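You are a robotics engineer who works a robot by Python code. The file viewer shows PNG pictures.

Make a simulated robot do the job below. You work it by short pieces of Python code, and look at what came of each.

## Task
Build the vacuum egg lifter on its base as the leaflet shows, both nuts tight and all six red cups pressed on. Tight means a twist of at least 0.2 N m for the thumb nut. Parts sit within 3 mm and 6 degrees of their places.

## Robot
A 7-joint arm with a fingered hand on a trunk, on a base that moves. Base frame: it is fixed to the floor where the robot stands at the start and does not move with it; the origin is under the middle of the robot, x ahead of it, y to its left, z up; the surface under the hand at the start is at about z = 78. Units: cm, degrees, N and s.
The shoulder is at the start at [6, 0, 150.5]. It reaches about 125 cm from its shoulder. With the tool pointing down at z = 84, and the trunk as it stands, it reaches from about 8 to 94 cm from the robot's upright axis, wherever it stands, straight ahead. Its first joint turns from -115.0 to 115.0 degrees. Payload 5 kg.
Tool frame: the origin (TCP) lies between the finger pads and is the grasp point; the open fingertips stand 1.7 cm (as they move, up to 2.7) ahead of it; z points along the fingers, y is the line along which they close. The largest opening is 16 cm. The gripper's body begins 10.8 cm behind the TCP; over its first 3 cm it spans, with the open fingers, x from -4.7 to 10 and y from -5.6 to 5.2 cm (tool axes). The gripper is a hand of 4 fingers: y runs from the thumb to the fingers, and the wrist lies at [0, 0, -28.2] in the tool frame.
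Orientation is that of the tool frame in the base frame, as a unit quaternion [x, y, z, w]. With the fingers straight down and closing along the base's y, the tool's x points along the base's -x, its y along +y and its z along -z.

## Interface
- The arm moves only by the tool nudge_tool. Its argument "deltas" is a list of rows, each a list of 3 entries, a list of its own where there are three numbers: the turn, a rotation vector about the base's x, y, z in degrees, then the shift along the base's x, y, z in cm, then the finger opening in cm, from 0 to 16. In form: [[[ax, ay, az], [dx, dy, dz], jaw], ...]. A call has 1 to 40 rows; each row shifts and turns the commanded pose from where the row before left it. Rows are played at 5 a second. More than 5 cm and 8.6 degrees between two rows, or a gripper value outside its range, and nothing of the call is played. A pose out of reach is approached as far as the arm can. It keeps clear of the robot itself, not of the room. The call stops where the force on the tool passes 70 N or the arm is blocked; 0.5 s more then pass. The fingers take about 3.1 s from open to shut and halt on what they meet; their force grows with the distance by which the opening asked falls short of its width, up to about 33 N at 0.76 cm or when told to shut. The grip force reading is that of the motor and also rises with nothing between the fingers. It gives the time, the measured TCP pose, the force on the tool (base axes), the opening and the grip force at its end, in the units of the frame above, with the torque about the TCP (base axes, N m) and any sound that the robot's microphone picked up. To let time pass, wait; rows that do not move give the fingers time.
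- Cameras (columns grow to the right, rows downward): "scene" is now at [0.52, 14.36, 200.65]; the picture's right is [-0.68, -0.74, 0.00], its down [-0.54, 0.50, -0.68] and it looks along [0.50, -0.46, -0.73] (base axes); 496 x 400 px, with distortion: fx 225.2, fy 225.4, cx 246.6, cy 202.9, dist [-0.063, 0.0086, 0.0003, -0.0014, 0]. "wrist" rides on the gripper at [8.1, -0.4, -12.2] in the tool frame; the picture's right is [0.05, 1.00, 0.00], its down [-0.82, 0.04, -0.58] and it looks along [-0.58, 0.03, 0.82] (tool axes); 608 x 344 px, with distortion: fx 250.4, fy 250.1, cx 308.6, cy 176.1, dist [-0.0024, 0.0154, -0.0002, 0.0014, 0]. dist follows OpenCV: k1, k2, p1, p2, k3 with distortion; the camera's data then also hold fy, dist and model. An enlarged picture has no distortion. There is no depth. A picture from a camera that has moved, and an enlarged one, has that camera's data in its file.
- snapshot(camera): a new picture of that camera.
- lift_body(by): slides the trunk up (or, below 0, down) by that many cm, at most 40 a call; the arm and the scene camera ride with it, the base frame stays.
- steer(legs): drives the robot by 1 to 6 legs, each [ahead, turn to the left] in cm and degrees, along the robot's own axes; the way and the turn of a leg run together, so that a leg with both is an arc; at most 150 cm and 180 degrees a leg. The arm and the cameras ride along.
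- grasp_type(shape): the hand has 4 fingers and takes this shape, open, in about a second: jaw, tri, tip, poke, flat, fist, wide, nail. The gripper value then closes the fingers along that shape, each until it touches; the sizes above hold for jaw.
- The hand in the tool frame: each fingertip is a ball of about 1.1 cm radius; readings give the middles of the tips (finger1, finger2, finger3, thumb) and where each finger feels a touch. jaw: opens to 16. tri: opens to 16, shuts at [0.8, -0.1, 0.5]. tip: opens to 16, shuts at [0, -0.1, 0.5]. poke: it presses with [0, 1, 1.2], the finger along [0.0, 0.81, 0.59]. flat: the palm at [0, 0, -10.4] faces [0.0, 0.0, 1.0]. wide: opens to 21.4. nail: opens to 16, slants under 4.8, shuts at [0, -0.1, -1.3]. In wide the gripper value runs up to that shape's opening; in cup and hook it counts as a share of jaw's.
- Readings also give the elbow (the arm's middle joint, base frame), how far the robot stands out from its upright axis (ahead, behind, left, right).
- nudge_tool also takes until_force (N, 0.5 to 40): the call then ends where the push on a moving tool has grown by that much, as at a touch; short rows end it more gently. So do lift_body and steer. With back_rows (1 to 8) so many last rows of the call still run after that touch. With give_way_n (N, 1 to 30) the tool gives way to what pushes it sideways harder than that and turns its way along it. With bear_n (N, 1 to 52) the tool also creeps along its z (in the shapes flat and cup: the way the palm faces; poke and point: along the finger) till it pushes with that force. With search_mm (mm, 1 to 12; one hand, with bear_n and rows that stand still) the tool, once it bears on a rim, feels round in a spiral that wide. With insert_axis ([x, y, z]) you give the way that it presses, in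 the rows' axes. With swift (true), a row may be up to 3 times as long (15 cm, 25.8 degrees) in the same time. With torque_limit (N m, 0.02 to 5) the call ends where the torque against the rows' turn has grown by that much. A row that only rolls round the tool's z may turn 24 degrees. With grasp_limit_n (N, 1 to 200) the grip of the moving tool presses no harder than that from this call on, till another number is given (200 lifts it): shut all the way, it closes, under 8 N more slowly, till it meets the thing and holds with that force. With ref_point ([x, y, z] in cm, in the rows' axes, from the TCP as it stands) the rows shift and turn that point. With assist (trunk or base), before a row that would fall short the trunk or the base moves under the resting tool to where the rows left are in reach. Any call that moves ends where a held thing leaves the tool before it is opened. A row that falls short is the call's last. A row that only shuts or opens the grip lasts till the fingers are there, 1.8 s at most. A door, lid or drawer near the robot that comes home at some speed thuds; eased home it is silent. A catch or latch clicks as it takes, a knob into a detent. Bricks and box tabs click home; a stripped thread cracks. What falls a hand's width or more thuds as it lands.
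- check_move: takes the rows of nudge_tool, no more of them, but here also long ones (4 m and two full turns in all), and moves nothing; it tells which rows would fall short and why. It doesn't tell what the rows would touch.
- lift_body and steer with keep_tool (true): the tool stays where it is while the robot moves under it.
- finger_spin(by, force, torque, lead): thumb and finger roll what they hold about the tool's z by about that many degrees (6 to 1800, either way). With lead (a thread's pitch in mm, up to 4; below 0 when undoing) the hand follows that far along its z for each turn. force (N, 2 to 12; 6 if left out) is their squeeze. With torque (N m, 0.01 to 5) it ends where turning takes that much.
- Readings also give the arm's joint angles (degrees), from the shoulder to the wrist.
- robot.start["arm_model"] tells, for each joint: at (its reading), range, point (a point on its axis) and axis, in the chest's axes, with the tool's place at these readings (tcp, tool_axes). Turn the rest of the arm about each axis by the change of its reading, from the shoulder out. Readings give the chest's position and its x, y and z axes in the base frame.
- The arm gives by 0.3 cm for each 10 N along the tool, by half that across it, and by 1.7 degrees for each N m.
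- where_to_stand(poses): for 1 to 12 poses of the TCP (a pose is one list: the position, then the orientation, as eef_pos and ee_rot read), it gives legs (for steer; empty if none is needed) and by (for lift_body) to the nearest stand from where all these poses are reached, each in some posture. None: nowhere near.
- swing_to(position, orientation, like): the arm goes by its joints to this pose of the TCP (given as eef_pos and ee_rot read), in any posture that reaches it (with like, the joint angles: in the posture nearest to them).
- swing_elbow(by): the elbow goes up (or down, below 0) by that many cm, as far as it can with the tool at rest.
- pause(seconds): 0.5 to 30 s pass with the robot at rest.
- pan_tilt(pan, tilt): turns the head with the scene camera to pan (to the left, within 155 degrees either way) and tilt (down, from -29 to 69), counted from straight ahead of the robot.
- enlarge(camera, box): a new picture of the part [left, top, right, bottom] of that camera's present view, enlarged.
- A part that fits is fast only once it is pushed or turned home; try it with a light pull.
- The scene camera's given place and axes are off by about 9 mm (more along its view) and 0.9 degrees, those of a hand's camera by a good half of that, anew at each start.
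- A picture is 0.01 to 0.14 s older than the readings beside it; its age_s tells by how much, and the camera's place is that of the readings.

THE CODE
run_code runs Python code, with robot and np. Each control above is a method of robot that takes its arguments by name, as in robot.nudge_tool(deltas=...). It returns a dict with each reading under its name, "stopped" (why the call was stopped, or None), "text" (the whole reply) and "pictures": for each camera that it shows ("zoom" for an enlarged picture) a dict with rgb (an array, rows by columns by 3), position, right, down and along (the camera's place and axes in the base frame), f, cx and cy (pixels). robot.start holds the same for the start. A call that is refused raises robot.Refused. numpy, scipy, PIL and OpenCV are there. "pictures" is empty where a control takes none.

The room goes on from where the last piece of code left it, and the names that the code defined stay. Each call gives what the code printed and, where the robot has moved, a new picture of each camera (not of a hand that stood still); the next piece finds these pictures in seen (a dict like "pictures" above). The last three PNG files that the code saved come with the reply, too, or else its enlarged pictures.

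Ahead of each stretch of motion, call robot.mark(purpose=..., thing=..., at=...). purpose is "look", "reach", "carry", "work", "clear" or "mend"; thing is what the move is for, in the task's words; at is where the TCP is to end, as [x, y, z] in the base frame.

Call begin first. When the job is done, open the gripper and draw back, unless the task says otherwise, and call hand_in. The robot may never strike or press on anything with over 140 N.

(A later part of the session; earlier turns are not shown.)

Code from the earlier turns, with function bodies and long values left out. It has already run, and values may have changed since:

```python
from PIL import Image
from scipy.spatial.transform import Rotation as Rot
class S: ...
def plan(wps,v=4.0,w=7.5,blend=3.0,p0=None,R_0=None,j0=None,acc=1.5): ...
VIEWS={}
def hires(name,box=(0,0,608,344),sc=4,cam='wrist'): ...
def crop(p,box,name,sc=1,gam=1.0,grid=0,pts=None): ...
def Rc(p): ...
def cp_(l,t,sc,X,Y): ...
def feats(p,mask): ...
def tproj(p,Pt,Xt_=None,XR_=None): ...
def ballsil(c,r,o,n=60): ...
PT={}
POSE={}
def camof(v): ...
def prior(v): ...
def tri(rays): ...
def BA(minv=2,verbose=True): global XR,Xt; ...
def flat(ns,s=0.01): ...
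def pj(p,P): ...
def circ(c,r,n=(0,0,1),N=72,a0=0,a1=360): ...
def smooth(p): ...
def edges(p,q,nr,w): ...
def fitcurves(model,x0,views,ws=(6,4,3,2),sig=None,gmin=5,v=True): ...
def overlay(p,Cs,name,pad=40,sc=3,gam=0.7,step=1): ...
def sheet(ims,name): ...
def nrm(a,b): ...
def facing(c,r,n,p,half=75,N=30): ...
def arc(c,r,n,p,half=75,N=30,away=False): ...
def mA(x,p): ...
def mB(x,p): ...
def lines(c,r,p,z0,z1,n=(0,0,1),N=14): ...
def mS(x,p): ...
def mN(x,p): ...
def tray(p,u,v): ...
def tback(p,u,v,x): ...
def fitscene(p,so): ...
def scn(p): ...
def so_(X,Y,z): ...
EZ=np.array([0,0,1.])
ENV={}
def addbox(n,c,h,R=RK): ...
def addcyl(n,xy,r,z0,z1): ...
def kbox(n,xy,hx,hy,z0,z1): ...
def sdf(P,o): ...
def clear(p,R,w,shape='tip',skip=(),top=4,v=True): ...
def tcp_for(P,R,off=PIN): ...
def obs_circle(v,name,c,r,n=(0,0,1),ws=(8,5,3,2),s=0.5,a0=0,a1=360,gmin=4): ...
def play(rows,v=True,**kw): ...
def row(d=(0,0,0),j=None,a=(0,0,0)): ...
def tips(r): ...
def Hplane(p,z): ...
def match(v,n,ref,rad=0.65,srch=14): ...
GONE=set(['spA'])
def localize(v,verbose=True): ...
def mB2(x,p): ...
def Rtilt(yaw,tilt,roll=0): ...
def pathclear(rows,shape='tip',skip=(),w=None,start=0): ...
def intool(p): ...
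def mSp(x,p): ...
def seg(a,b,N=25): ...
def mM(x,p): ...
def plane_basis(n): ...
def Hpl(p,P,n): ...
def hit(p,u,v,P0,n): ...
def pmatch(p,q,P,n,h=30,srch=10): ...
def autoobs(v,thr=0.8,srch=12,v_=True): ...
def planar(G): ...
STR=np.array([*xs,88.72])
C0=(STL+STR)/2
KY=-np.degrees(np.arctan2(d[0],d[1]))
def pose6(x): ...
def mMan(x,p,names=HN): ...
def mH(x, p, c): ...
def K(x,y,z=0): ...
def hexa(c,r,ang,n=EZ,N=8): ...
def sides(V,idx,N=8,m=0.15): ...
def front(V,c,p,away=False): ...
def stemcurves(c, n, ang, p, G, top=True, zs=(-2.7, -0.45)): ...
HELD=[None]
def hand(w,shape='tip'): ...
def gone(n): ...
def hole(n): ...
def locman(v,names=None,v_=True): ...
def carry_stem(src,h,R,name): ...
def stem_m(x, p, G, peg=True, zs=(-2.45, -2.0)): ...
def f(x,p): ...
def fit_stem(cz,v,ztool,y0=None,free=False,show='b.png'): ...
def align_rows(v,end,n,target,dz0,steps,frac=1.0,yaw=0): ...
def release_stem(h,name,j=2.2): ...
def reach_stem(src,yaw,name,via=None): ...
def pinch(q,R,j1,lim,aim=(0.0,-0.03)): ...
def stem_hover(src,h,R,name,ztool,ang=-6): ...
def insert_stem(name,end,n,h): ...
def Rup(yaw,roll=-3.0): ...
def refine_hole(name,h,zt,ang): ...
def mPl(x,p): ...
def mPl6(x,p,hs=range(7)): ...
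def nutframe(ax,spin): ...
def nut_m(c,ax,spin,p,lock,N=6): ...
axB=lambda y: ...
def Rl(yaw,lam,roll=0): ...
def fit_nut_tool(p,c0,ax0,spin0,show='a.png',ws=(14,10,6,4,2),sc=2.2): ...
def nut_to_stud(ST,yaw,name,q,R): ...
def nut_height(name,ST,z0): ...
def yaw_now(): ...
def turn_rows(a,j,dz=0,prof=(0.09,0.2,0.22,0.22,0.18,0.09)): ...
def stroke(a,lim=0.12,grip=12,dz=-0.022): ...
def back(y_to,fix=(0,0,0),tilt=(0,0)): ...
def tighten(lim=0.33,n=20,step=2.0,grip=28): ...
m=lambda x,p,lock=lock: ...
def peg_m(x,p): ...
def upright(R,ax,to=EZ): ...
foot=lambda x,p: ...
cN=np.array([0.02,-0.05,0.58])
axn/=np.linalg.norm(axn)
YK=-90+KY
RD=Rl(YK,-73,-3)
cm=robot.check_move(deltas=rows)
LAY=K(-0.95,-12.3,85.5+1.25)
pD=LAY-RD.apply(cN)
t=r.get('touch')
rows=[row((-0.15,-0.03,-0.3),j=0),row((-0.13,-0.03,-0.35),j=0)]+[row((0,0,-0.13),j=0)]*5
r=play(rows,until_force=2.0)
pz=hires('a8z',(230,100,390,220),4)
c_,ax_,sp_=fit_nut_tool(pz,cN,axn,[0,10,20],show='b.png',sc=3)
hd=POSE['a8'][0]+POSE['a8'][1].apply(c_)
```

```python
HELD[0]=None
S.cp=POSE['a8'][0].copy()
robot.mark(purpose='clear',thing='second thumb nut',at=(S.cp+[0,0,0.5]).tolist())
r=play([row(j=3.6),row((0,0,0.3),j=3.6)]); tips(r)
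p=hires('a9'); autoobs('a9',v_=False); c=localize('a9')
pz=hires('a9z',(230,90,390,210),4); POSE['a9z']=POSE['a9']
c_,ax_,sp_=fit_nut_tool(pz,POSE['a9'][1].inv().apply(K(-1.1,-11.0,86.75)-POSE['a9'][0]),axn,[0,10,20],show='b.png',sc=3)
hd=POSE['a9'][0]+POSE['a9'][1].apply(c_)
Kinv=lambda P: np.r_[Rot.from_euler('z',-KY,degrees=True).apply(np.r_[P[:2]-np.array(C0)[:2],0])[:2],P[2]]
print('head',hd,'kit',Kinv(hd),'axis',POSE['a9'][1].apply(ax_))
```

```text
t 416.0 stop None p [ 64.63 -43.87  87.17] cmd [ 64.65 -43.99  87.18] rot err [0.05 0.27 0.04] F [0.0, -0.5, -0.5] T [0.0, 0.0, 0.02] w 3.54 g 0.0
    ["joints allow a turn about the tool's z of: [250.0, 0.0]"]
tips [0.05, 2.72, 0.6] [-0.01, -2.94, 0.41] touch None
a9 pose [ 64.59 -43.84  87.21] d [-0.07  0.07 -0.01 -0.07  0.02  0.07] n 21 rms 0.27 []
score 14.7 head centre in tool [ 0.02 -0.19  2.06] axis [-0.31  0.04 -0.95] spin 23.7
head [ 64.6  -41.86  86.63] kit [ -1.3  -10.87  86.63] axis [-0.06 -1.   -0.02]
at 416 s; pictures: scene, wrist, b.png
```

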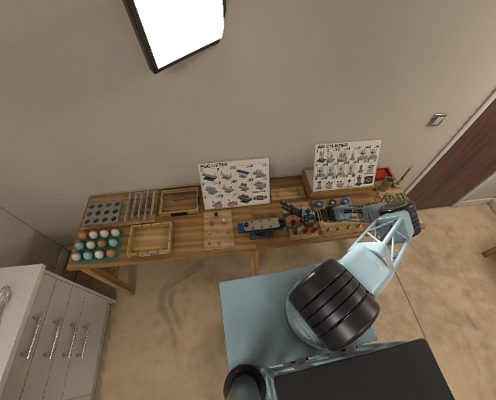

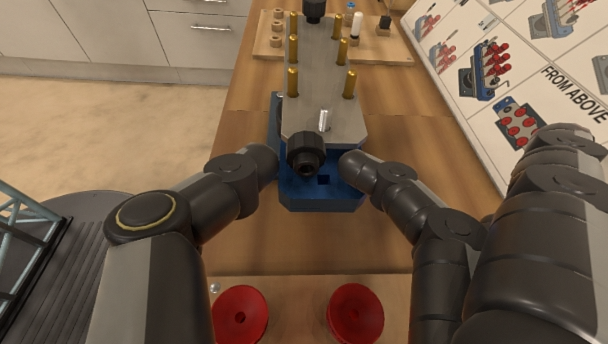

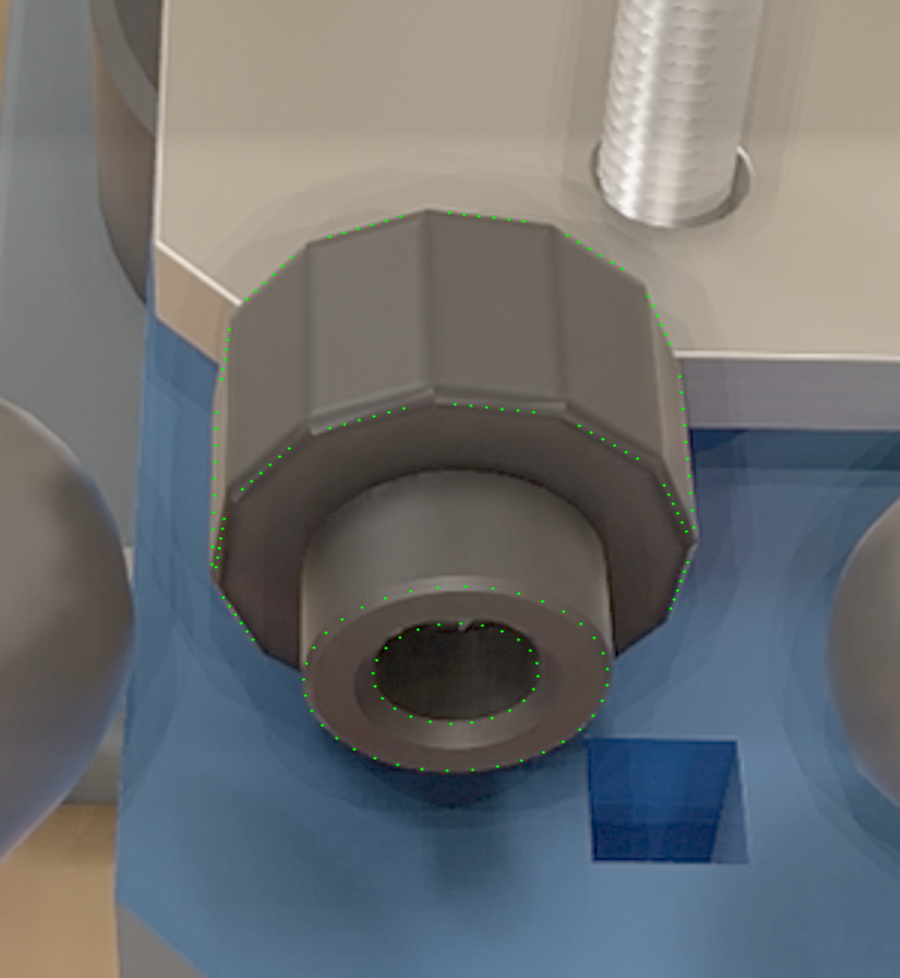

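```python
NL=K(-1.3,-10.97,86.75)
ENV['nutLy']=('b',NL,np.array([1.25,0.7,1.25]),Rot.from_euler('z',KY,degrees=True))
RE=Rl(YK,20,-4); PE=K(-1.3,-11.35,87.0); pE=PE-RE.apply([0,-0.1,0.48])
clear(pE,RE,3.2,'tip',top=6); clear(pE,RE,2.4,'hold',top=6,skip=('nutLy',))
S.cp=POSE['a9'][0].copy()
hov=pE+[0,0,1.3]
rows=plan([(K(-1.3,-12.6,88.4),Rl(YK,-30,-3.5),3.6),(hov,RE,3.5)],v=3,w=7.5,acc=1.0,blend=1.5)
c=pathclear(rows,'tip'); cm=robot.check_move(deltas=rows); print(cm['text'][:200],len(rows))
if c>0.25 and 'every row' in cm['text']:
    robot.mark(purpose='reach',thing='second thumb nut',at=pE.tolist())
    r=play(rows); tips(r); print(r['joint angles'])
    p=hires('a10'); autoobs('a10'); c=localize('a10')
    crop(p,(0,0,2432,1376),'a.png',0.6,grid=100,pts=pj(c,np.vstack([PT[n] for n in PT if n not in GONE])))
    pz=hires('a10z',(230,90,390,210),4); POSE['a10z']=POSE['a10']
    Ri=POSE['a10'][1].inv()
    lock={}; m=lambda x,p,lock=lock: nut_m(x[:3],[np.sin(np.radians(x[4])),-np.cos(np.radians(x[4])),0],x[3],p,lock)
    x=fitcurves(m,[*NL,-6,KY],[camof('a10z'),camof('a9z')],ws=(14,10,6,3,2),gmin=2.5)
    overlay(camof('a10z'),m(x,camof('a10z')),'b.png',sc=3,pad=120,gam=0.5); print(Kinv(x[:3]))
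```

```text
[(-0.04, 'f2', 'gplate'), (0.25, 'th', 'nutLy'), (0.27, 'th', 'gplate'), (0.5, 'f2', 'nutLy'), (0.51, 'th', 'mani'), (0.52, 'f2', 'mani')]
[(-0.05, 'f2', 'gplate'), (0.03, 'th', 'gplate'), (0.34, 'th', 'mani'), (0.49, 'f2', 'mani'), (0.89, 'f2', 'bossR'), (1.27, 'f2', 'stR')]
path clearance [(0.41, 14, ('th', 'nutLy')), (0.55, 0, ('f2', 'mani')), (0.65, 11, ('f2', 'nutLy')), (0.74, 0, ('th', 'mani')), (0.75, 14, ('f2', 'gplate'))]
every row is in reach
fingertips at the last pose, as now bent (base frame): [[76.8, -39.5, 89.4], [67.4, -42.5, 88.3], [76.5, -45.1, 91.6], [61.6, -42.3, 88.1]] 16
t 420.0 stop None p [ 64.55 -42.3   88.7 ] cmd [ 64.65 -42.18  88.76] rot err [ 0.07  0.11 -0.19] F [-1.0, -1.2, -1.0] T [0.05, 0.0, -0.02] w 3.54 g 0.1
    ["joints allow a turn about the tool's z of: [280.0, -280.0]"]
tips [0.05, 2.72, 0.6] [-0.01, -2.94, 0.41] touch None
[-15.5, 75.6, -18.2, 109.3, 39.9, -4.0, -26.7]
a10 matched ['pegN1', 'riv0']
a10 pose [ 64.67 -42.17  88.83] d [ 0.01  0.09  0.1  -0.01 -0.07 -0.01] n 2 rms 0.63 []
fit [64.575, -41.987, 86.796, -5.859, -2.797] med 0.53
[ -1.32 -11.    86.8 ]
at 420 s; pictures: scene, wrist, a.png, b.png
```

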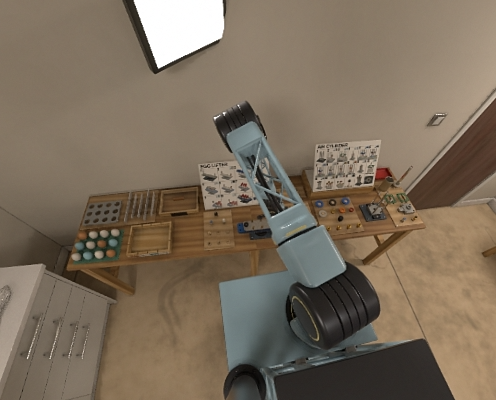

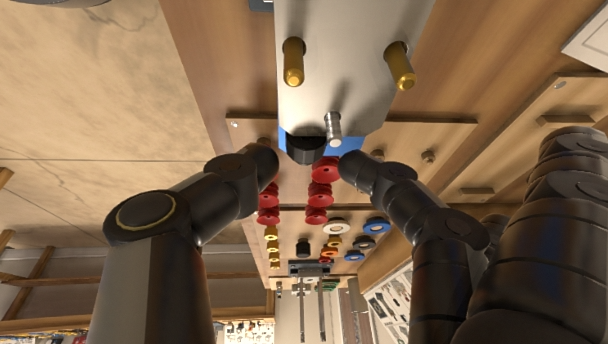

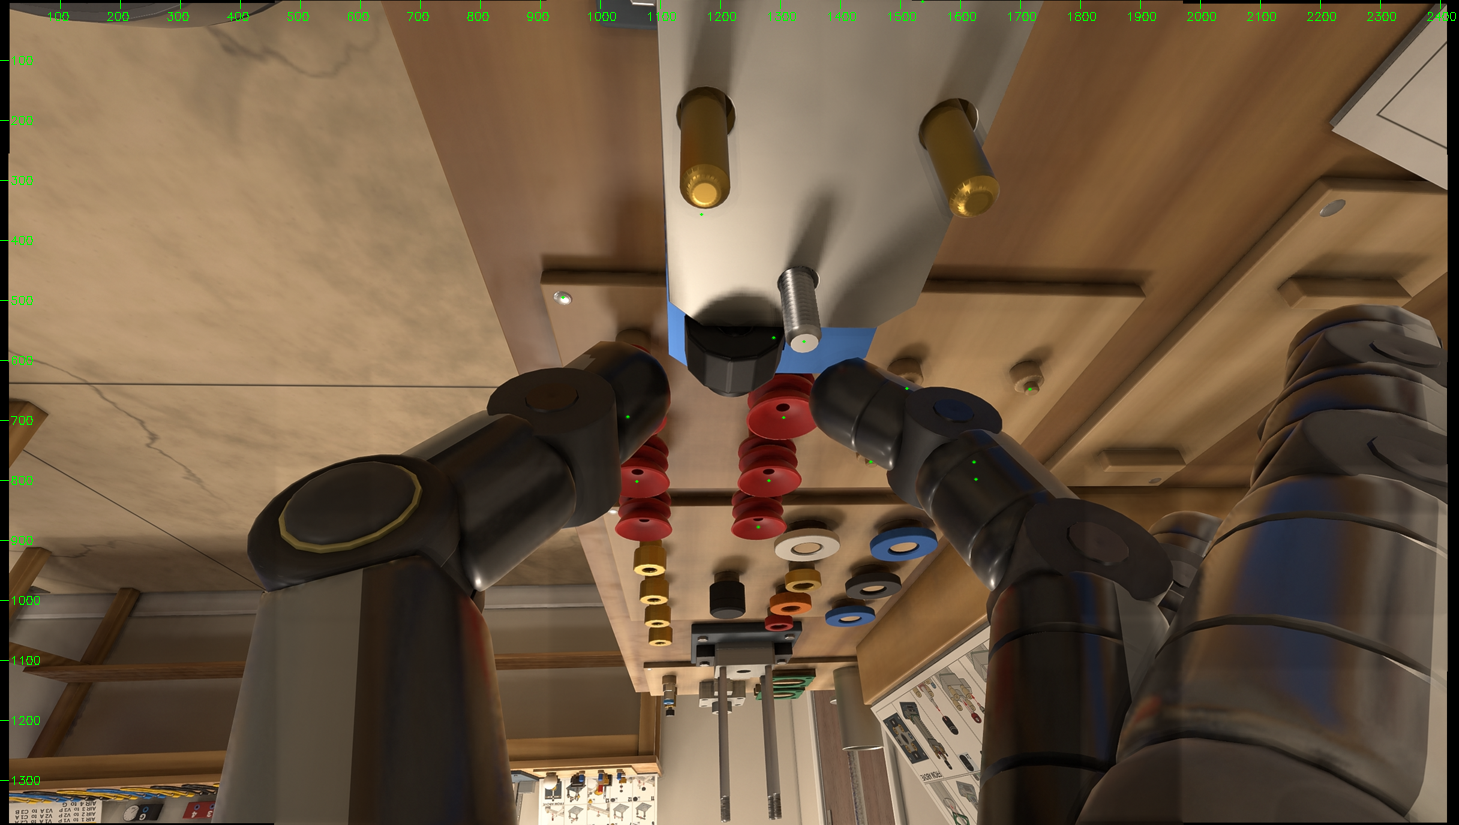

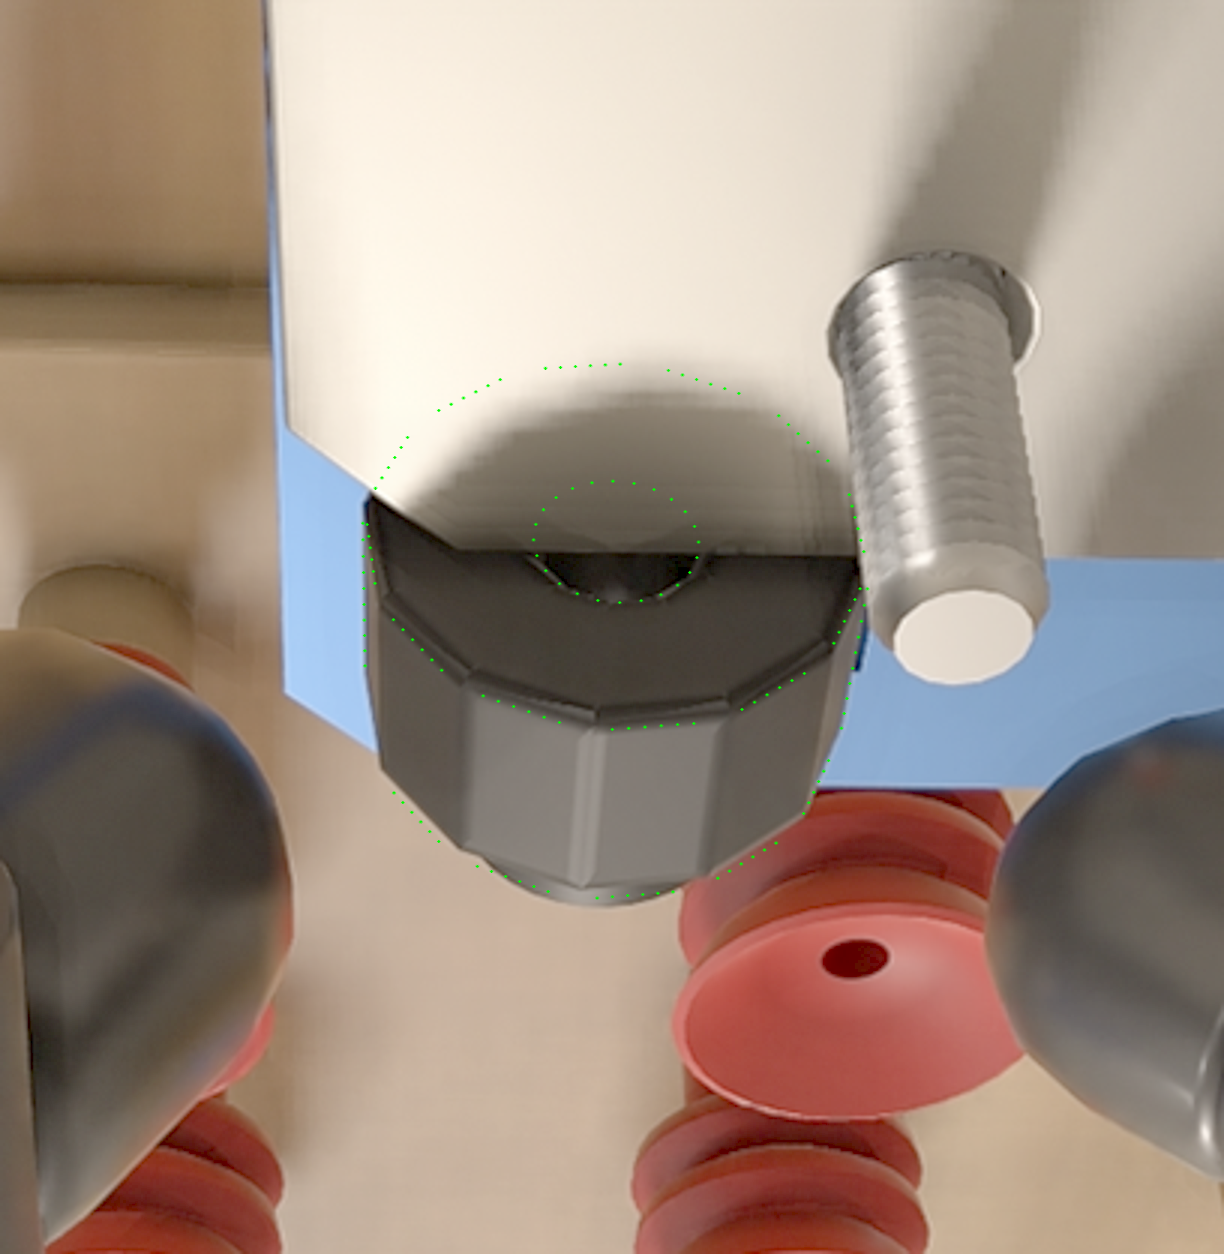

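```python
S.cp=POSE['a10'][0].copy()
PE=K(-1.32,-11.35,87.0); pE=PE-RE.apply([0,-0.1,0.48])
d=pE+[0,0,0.35]-S.cp
rows=[row(d*0.5,j=3.2),row(d*0.5,j=3.15)]+[row((0,0,-0.14),j=3.15)]*5
r=play(rows,until_force=2.0); tips(r)
p=hires('a11'); autoobs('a11'); c=localize('a11')
pz=hires('a11z',(230,100,390,220),4); POSE['a11z']=POSE['a11']
P_,R_=POSE['a11']
print('tips kit',Kinv(P_+R_.apply(r['fingertips'][1])),Kinv(P_+R_.apply(r['fingertips'][3])))
lock={}; m=lambda x,p,lock=lock: nut_m(x[:3],[np.sin(np.radians(x[4])),-np.cos(np.radians(x[4])),0],x[3],p,lock)
overlay(camof('a11z'),m(x,camof('a11z')),'b.png',sc=3,pad=120,gam=0.5)
```

```text
t 421.7 stop None p [ 64.6  -42.3   87.09] cmd [ 64.63 -42.18  87.11] rot err [-0.18 -0.16 -0.4 ] F [-0.1, -1.0, 6.2] T [-0.04, -0.2, -0.02] w 3.46 g 0.1
    ["joints allow a turn about the tool's z of: [280.0, -280.0]"]
tips [0.0, 2.74, 0.6] [-0.02, -2.94, 0.36] touch None
a11 matched ['pegN1', 'pegS2', 'riv0']
a11 pose [ 64.7  -42.19  87.26] d [ 0.05  0.08  0.16  0.02 -0.05  0.01] n 3 rms 1.27 []
tips kit [  1.6  -11.34  86.89] [ -4.08 -11.39  86.73]
at 422 s; pictures: scene, wrist, b.png
```

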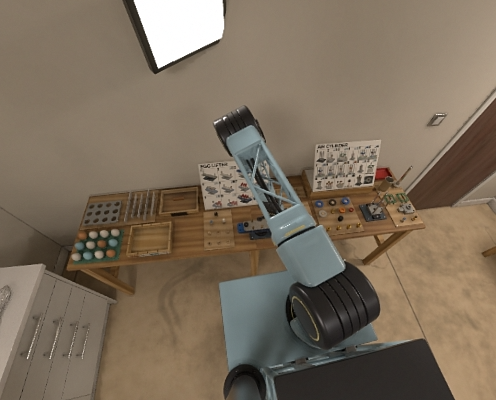

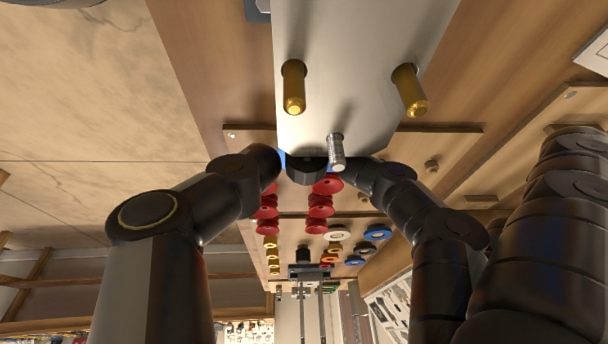

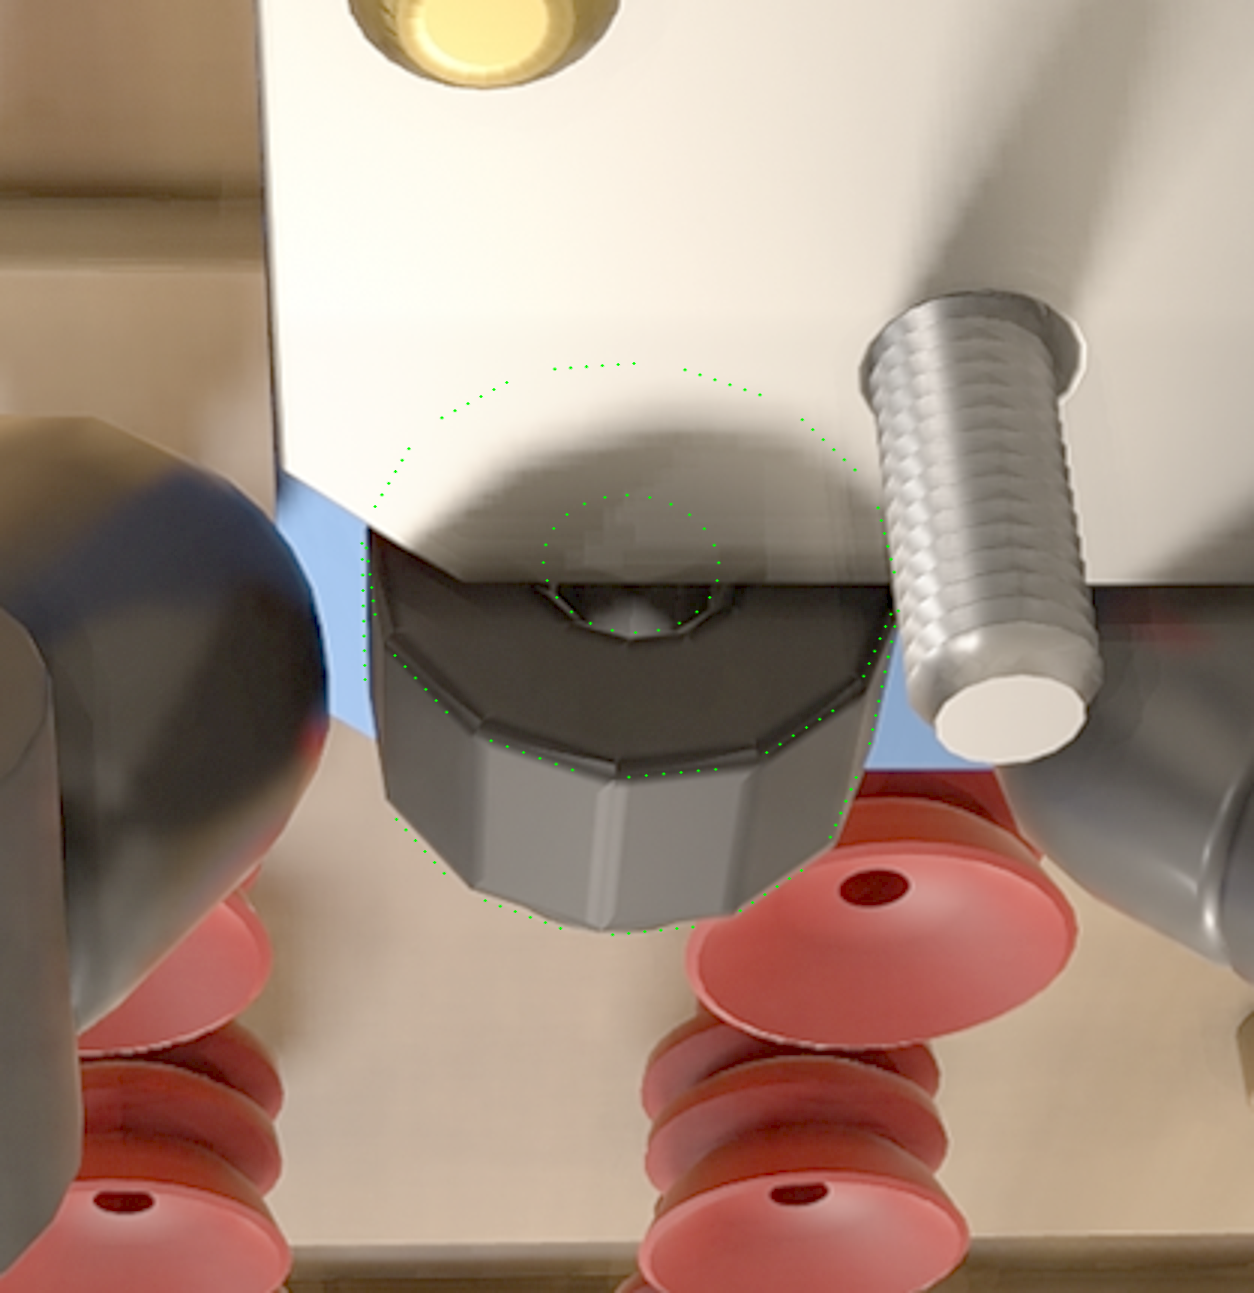

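```python
r=play([row((0,0,0.13),j=2.9),row(j=0)],grasp_limit_n=6); tips(r); t=r.get('touch')
if t and t[1] is not None and t[3] is not None and r['width']>1.8:
    robot.mark(purpose='carry',thing='second thumb nut',at=[STR[0],STR[1],89.2])
    r=play([row((0,-0.15,0.25),j=0),row((0,-0.25,0.45),j=0),row((0,-0.1,0.3),j=0)]); tips(r)
p=hires('a12'); autoobs('a12'); c=localize('a12')
pz=hires('a12z',(230,100,390,220),4); POSE['a12z']=POSE['a12']
c0=R_.inv().apply(x[:3]-P_); ax0=R_.inv().apply([np.sin(np.radians(x[4])),-np.cos(np.radians(x[4])),0]); print(c0,ax0)
c_,ax_,sp_=fit_nut_tool(pz,c0,ax0,[0,10,20],show='b.png',sc=3)
```

```text
t 423.2 stop None p [ 64.58 -42.03  87.28] cmd [ 64.63 -42.18  87.24] rot err [-0.1   0.07 -0.44] F [-1.3, -1.8, 7.4] T [-0.02, -0.06, -0.02] w 2.07 g 0.1
    ['touch: [-, [0.57, 1.71, 1.58], -, -]', "joints allow a turn about the tool's z of: [280.0, -280.0]"]
tips [0.03, 1.98, 0.56] [0.04, -2.34, 0.41] touch [None, [0.57, 1.71, 1.58], None, None]
a12 matched ['pegN1', 'riv0']
a12 pose [ 64.67 -42.11  87.37] d [ 0.03  0.05  0.11 -0.02 -0.07 -0.01] n 2 rms 0.57 []
[ 0.34 -0.17  0.36] [-0.94 -0.01  0.34]
score 11.8 head centre in tool [ 0.24 -0.08  0.54] axis [-0.92  0.03  0.38] spin 21.2
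at 423 s; pictures: scene, wrist, b.png
```

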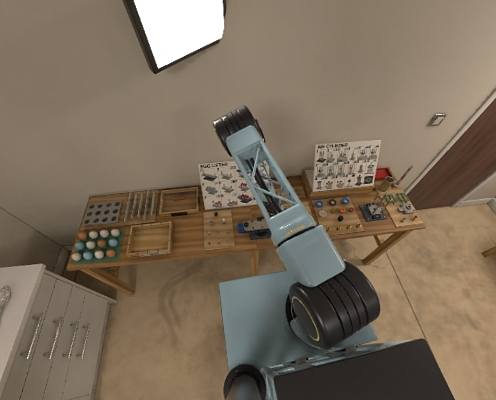

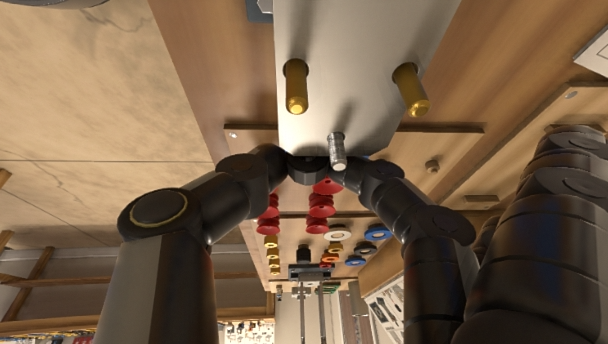

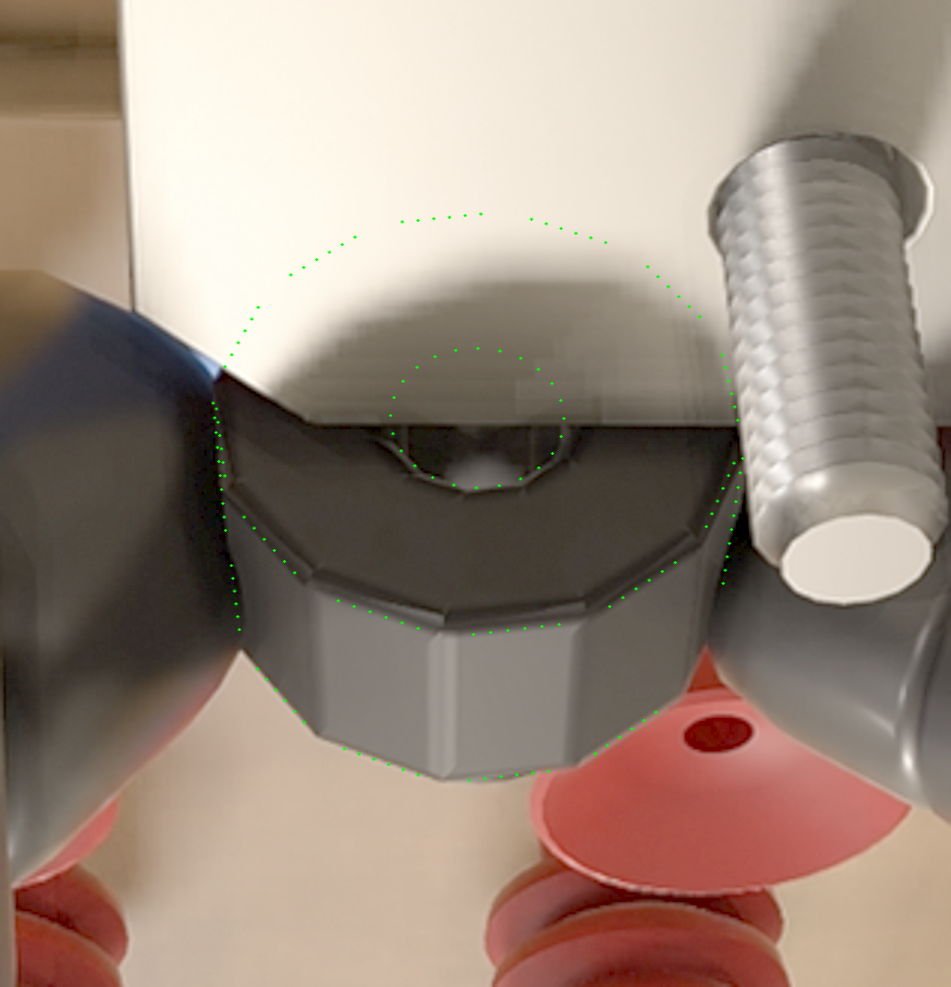

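```python
r=play([row((0,-0.03,0.2),j=0),row(j=0),row(j=0)],grasp_limit_n=6); tips(r); t=r.get('touch')
p=hires('a13'); autoobs('a13'); c=localize('a13')
pz=hires('a13z',(230,100,390,220),4); POSE['a13z']=POSE['a13']
c_,ax_,sp_=fit_nut_tool(pz,c_,ax_,[0,10,20],show='b.png',sc=3)
```

```text
t 424.3 stop None p [ 64.53 -42.13  87.39] cmd [ 64.63 -42.21  87.44] rot err [-0.18  0.18 -0.29] F [-0.9, -1.7, 0.6] T [0.19, -0.11, 0.04] w 1.12 g 6.0
    ['mean force: [-2.54, -1.47, 5.17]', 'touch: [-, [-0.01, 1.01, 0.55], -, [-0.01, -1.39, 0.52]]', "joints allow a turn about the tool's z of: [280.0, -280.0]"]
tips [0.04, 1.55, 0.6] [-0.01, -2.11, 0.56] touch [None, [-0.01, 1.01, 0.55], None, [-0.01, -1.39, 0.52]]
a13 matched ['pegN1', 'riv0']
a13 pose [ 64.62 -42.09  87.49] d [-0.02  0.13  0.1  -0.01 -0.07 -0.02] n 2 rms 0.71 []
score 12.0 head centre in tool [-0.95 -0.12  2.09] axis [-0.96 -0.01  0.29] spin -7.9
at 424 s; pictures: scene, wrist, b.png
```

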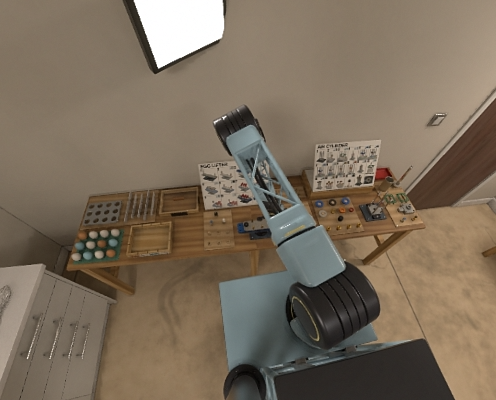

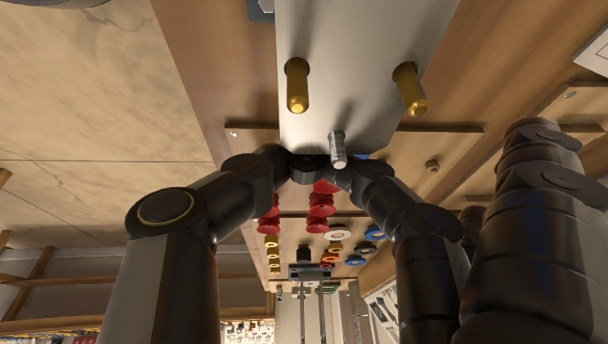

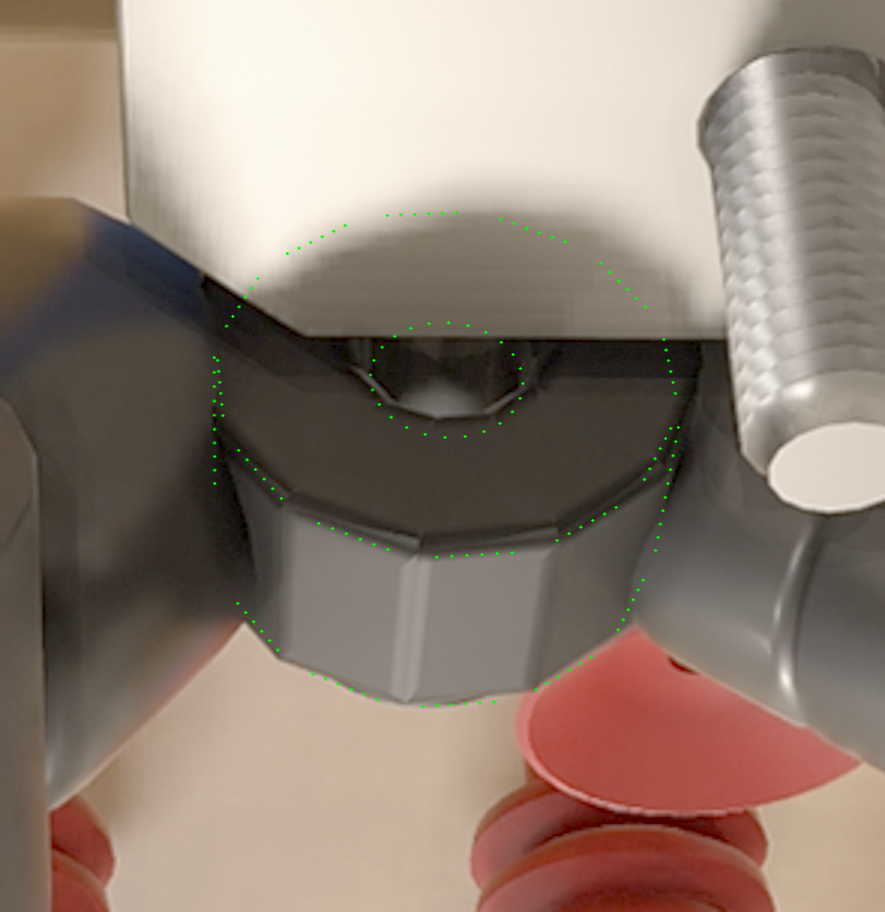

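```python
r=robot.snapshot(camera='wrist'); print(r['text'][:800])
ims=[VIEWS[n]['rgb'] for n in ('a11z','a12z','a13z')]
pz=hires('a14z',(230,100,390,220),4); ims.append(pz['rgb'])
g=lambda im:(255*(im/255.)**0.55).astype(np.uint8)
im=np.vstack([np.hstack([g(ims[0]),g(ims[1])]),np.hstack([g(ims[2]),g(ims[3])])])
Image.fromarray(im).resize((1600,1200),Image.BICUBIC).save('a.png')
```

```text
taken
at 424 s; pictures: a.png
```

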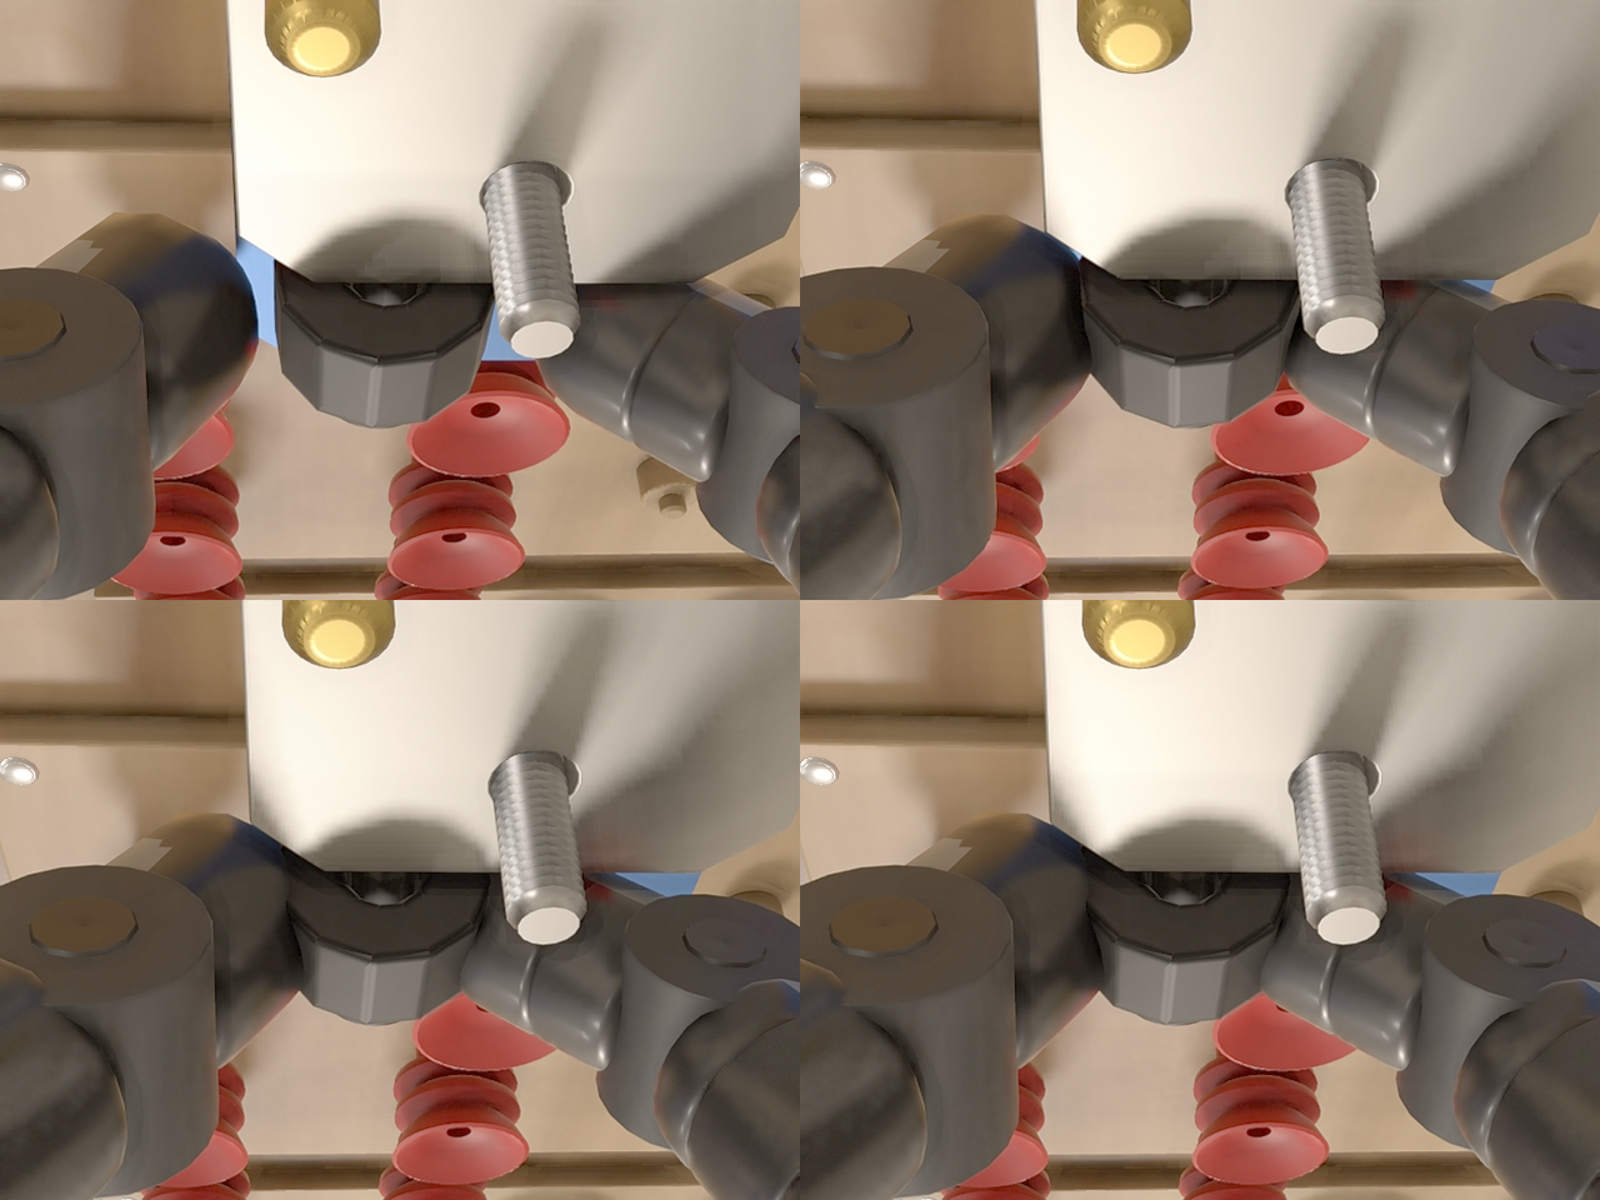

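```python
robot.mark(purpose='carry',thing='second thumb nut',at=[STR[0],STR[1],89.2])
r=play([row((0,-0.12,0.2),j=0),row((0,-0.2,0.35),j=0),row((0,-0.1,0.3),j=0)]); tips(r)
p=hires('a15'); autoobs('a15'); c=localize('a15')
pz=hires('a15z',(230,100,390,220),4); POSE['a15z']=POSE['a15']
c_,ax_,sp_=fit_nut_tool(pz,[0.24,-0.1,0.6],[-0.93,0.0,0.36],[0,10,20],show='b.png',sc=3)
```

```text
t 425.5 stop None p [ 64.69 -42.66  88.11] cmd [ 64.63 -42.63  88.29] rot err [-0.01  0.2  -0.21] F [0.9, 0.6, -0.9] T [0.01, 0.02, 0.04] w 1.06 g 6.1
    ['touch: [-, [-0.04, 1.12, 0.64], -, [-0.03, -1.33, 0.48]]', "joints allow a turn about the tool's z of: [280.0, -280.0]"]
tips [-0.01, 1.53, 0.64] [0.03, -1.97, 0.51] touch [None, [-0.04, 1.12, 0.64], None, [-0.03, -1.33, 0.48]]
a15 matched ['pegN1', 'riv0']
a15 pose [ 64.71 -42.59  88.24] d [ 0.01  0.1   0.05 -0.01 -0.07 -0.03] n 2 rms 0.62 []
score 12.7 head centre in tool [ 0.18 -0.11  0.66] axis [-0.93 -0.02  0.37] spin 17.0
at 426 s; pictures: scene, wrist, b.png
```

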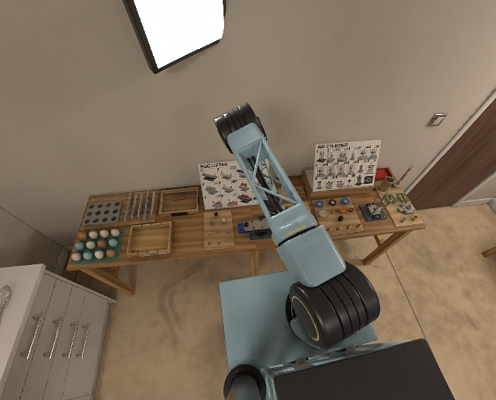

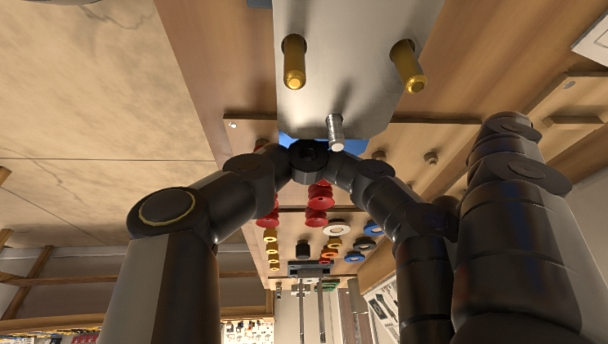

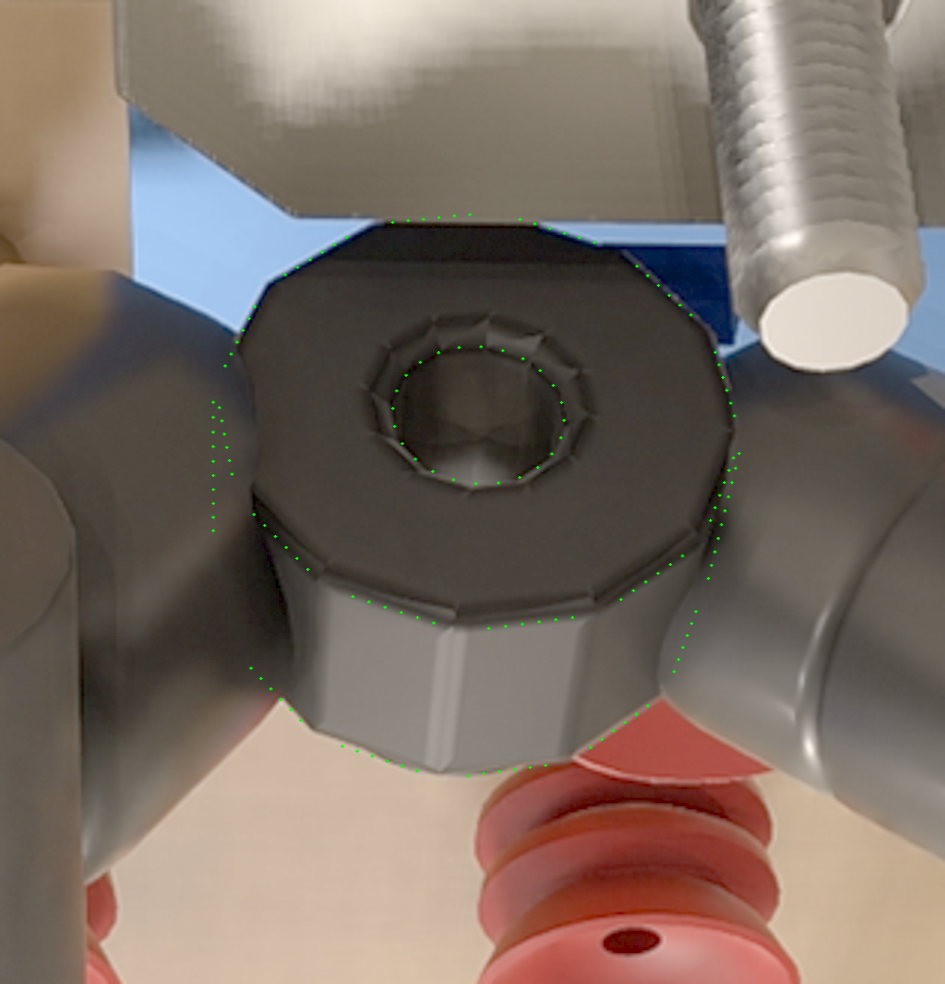

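```python
print([(e['t'],e['width'],e['gripper_force']) for e in S.log if e['t']>215 and e['gripper_force']>3])
ENV.pop('nutLy',None)
cN=c_.copy(); axn=ax_.copy()
HELD[0]=np.array([(*cN,1.25),(*(cN+axn*1.0),0.55)])
RF=upright(Rl(YK,-68,-3),axn,-EZ); print(RF.as_matrix().round(3))
top=np.array([STR[0],STR[1],88.72]); pF=top+[0,0,1.5+0.6]-RF.apply(cN)
clear(pF-[0,0,1.9],RF,2.0,'hold',skip=('stR',),top=6)
S.cp=POSE['a15'][0].copy()
rows=plan([(K(-0.9,-12.0,90.6),Rl(YK,-15,-3.5),0),(pF+[0,-0.6,0.5],RF,0),(pF,None,0)],v=2.5,w=7,acc=0.6,blend=1.2,j0=0)
c=pathclear(rows,'hold',w=2.0); cm=robot.check_move(deltas=rows+[row((0,0,-1.9),j=0)]); print(cm['text'][:300],len(rows))
```

```text
[(218.0, 2.01, 7.2), (221.2, 2.0, 7.0), (222.2, 1.98, 6.9), (293.5, 2.31, 11.9), (299.0, 1.93, 12.4), (304.5, 2.14, 11.7), (310.5, 2.05, 12.0), (315.9, 2.08, 12.2), (321.5, 2.12, 11.8), (327.0, 2.03, 6.7), (332.6, 2.2, 11.7), (337.9, 2.07, 11.6), (343.6, 2.03, 11.9), (349.0, 1.79, 12.3), (354.6, 1.91, 11.6), (360.3, 2.01, 12.0), (366.1, 2.21, 11.9), (371.8, 1.9, 12.3), (375.8, 1.92, 28.1), (381.2, 1.92, 28.6), (386.1, 1.92, 32.9), (390.1, 1.92, 32.4), (398.9, 2.39, 7.3), (402.0, 1.75, 3.4), (407.7, 2.26, 6.6), (412.0, 2.2, 6.9), (413.9, 1.6, 7.2), (424.3, 1.12, 6.0), (425.5, 1.06, 6.1)]
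[[ 0.02  0.99  0.1 ]
 [ 0.37 -0.1   0.92]
 [ 0.93  0.03 -0.37]]
[(0.47, 'held', 'gplate'), (0.7, 'th', 'gplate'), (0.88, 'f2', 'gplate'), (1.12, 'held', 'bossR'), (1.58, 'th', 'bossR'), (1.8, 'f2', 'bossR')]
path clearance [(0.27, 0, ('held', 'gplate')), (0.52, 16, ('held', 'stR')), (0.54, 0, ('th', 'gplate')), (0.68, 0, ('f2', 'gplate')), (0.84, 0, ('held', 'mani'))]
every row is in reach
fingertips at the last pose, as now bent (base frame): [[76.2, -40.3, 91.8], [67.5, -40.1, 88.7], [75.3, -42.3, 86.2], [63.9, -39.9, 88.7]] 17
at 426 s; pictures: scene, wrist
```

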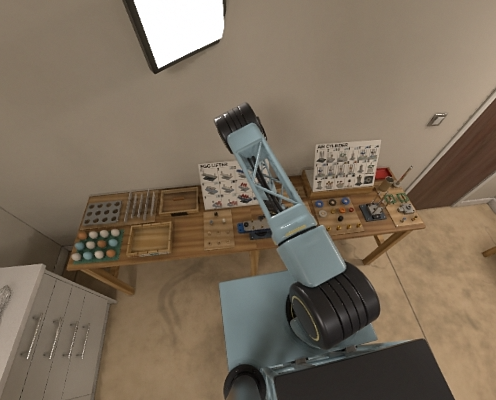

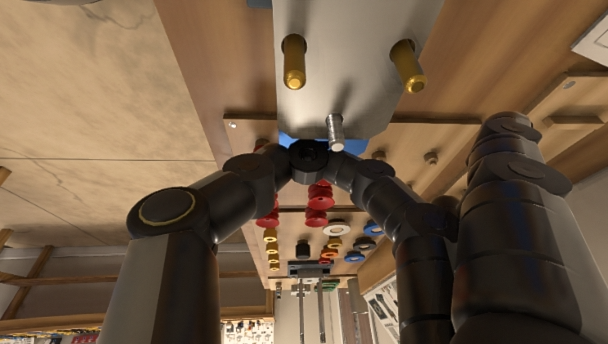

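```python
r=play(rows); tips(r); print(r['joint angles'])
p=hires('a16'); autoobs('a16',v_=False); c=localize('a16')
crop(p,(700,0,1800,900),'a.png',1.2,grid=100,pts=pj(c,np.vstack([PT[n] for n in PT if n not in GONE]+lines(STR,0.4,c,-1.7,-0.3))))
pz=hires('a16z',(230,90,390,220),4); POSE['a16z']=POSE['a16']
c_,ax_,sp_=fit_nut_tool(pz,cN,axn,[0,10,20],show='b.png',sc=3)
P_,R_=POSE['a16']; print('boss end',P_+R_.apply(c_+1.5*ax_),'axis',R_.apply(ax_),'stud',STR)
```

```text
t 429.4 stop None p [ 65.8  -40.7   90.68] cmd [ 66.05 -40.55  90.9 ] rot err [-0.19  0.29  0.39] F [-0.6, -0.1, -0.1] T [0.0, 0.02, -0.02] w 1.06 g 5.7
    ['touch: [-, [0.02, 1.12, 0.63], -, [0.02, -1.28, 0.42]]', "joints allow a turn about the tool's z of: [260.0, -90.0]"]
tips [-0.01, 1.53, 0.64] [0.03, -1.97, 0.51] touch [None, [0.02, 1.12, 0.63], None, [0.02, -1.28, 0.42]]
[59.1, 98.5, 32.2, 77.9, 14.8, 57.0, -57.3]
a16 pose [ 65.93 -40.57  90.78] d [-0.01  0.05 -0.01 -0.02  0.01  0.02] n 18 rms 0.18 []
score 13.2 head centre in tool [ 0.19 -0.11  0.7 ] axis [-0.94 -0.02  0.35] spin 17.7
boss end [ 65.89 -39.88  89.19] axis [-0.   -0.03 -1.  ] stud [ 66.01 -39.86  88.72]
at 429 s; pictures: scene, wrist, a.png, b.png
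```

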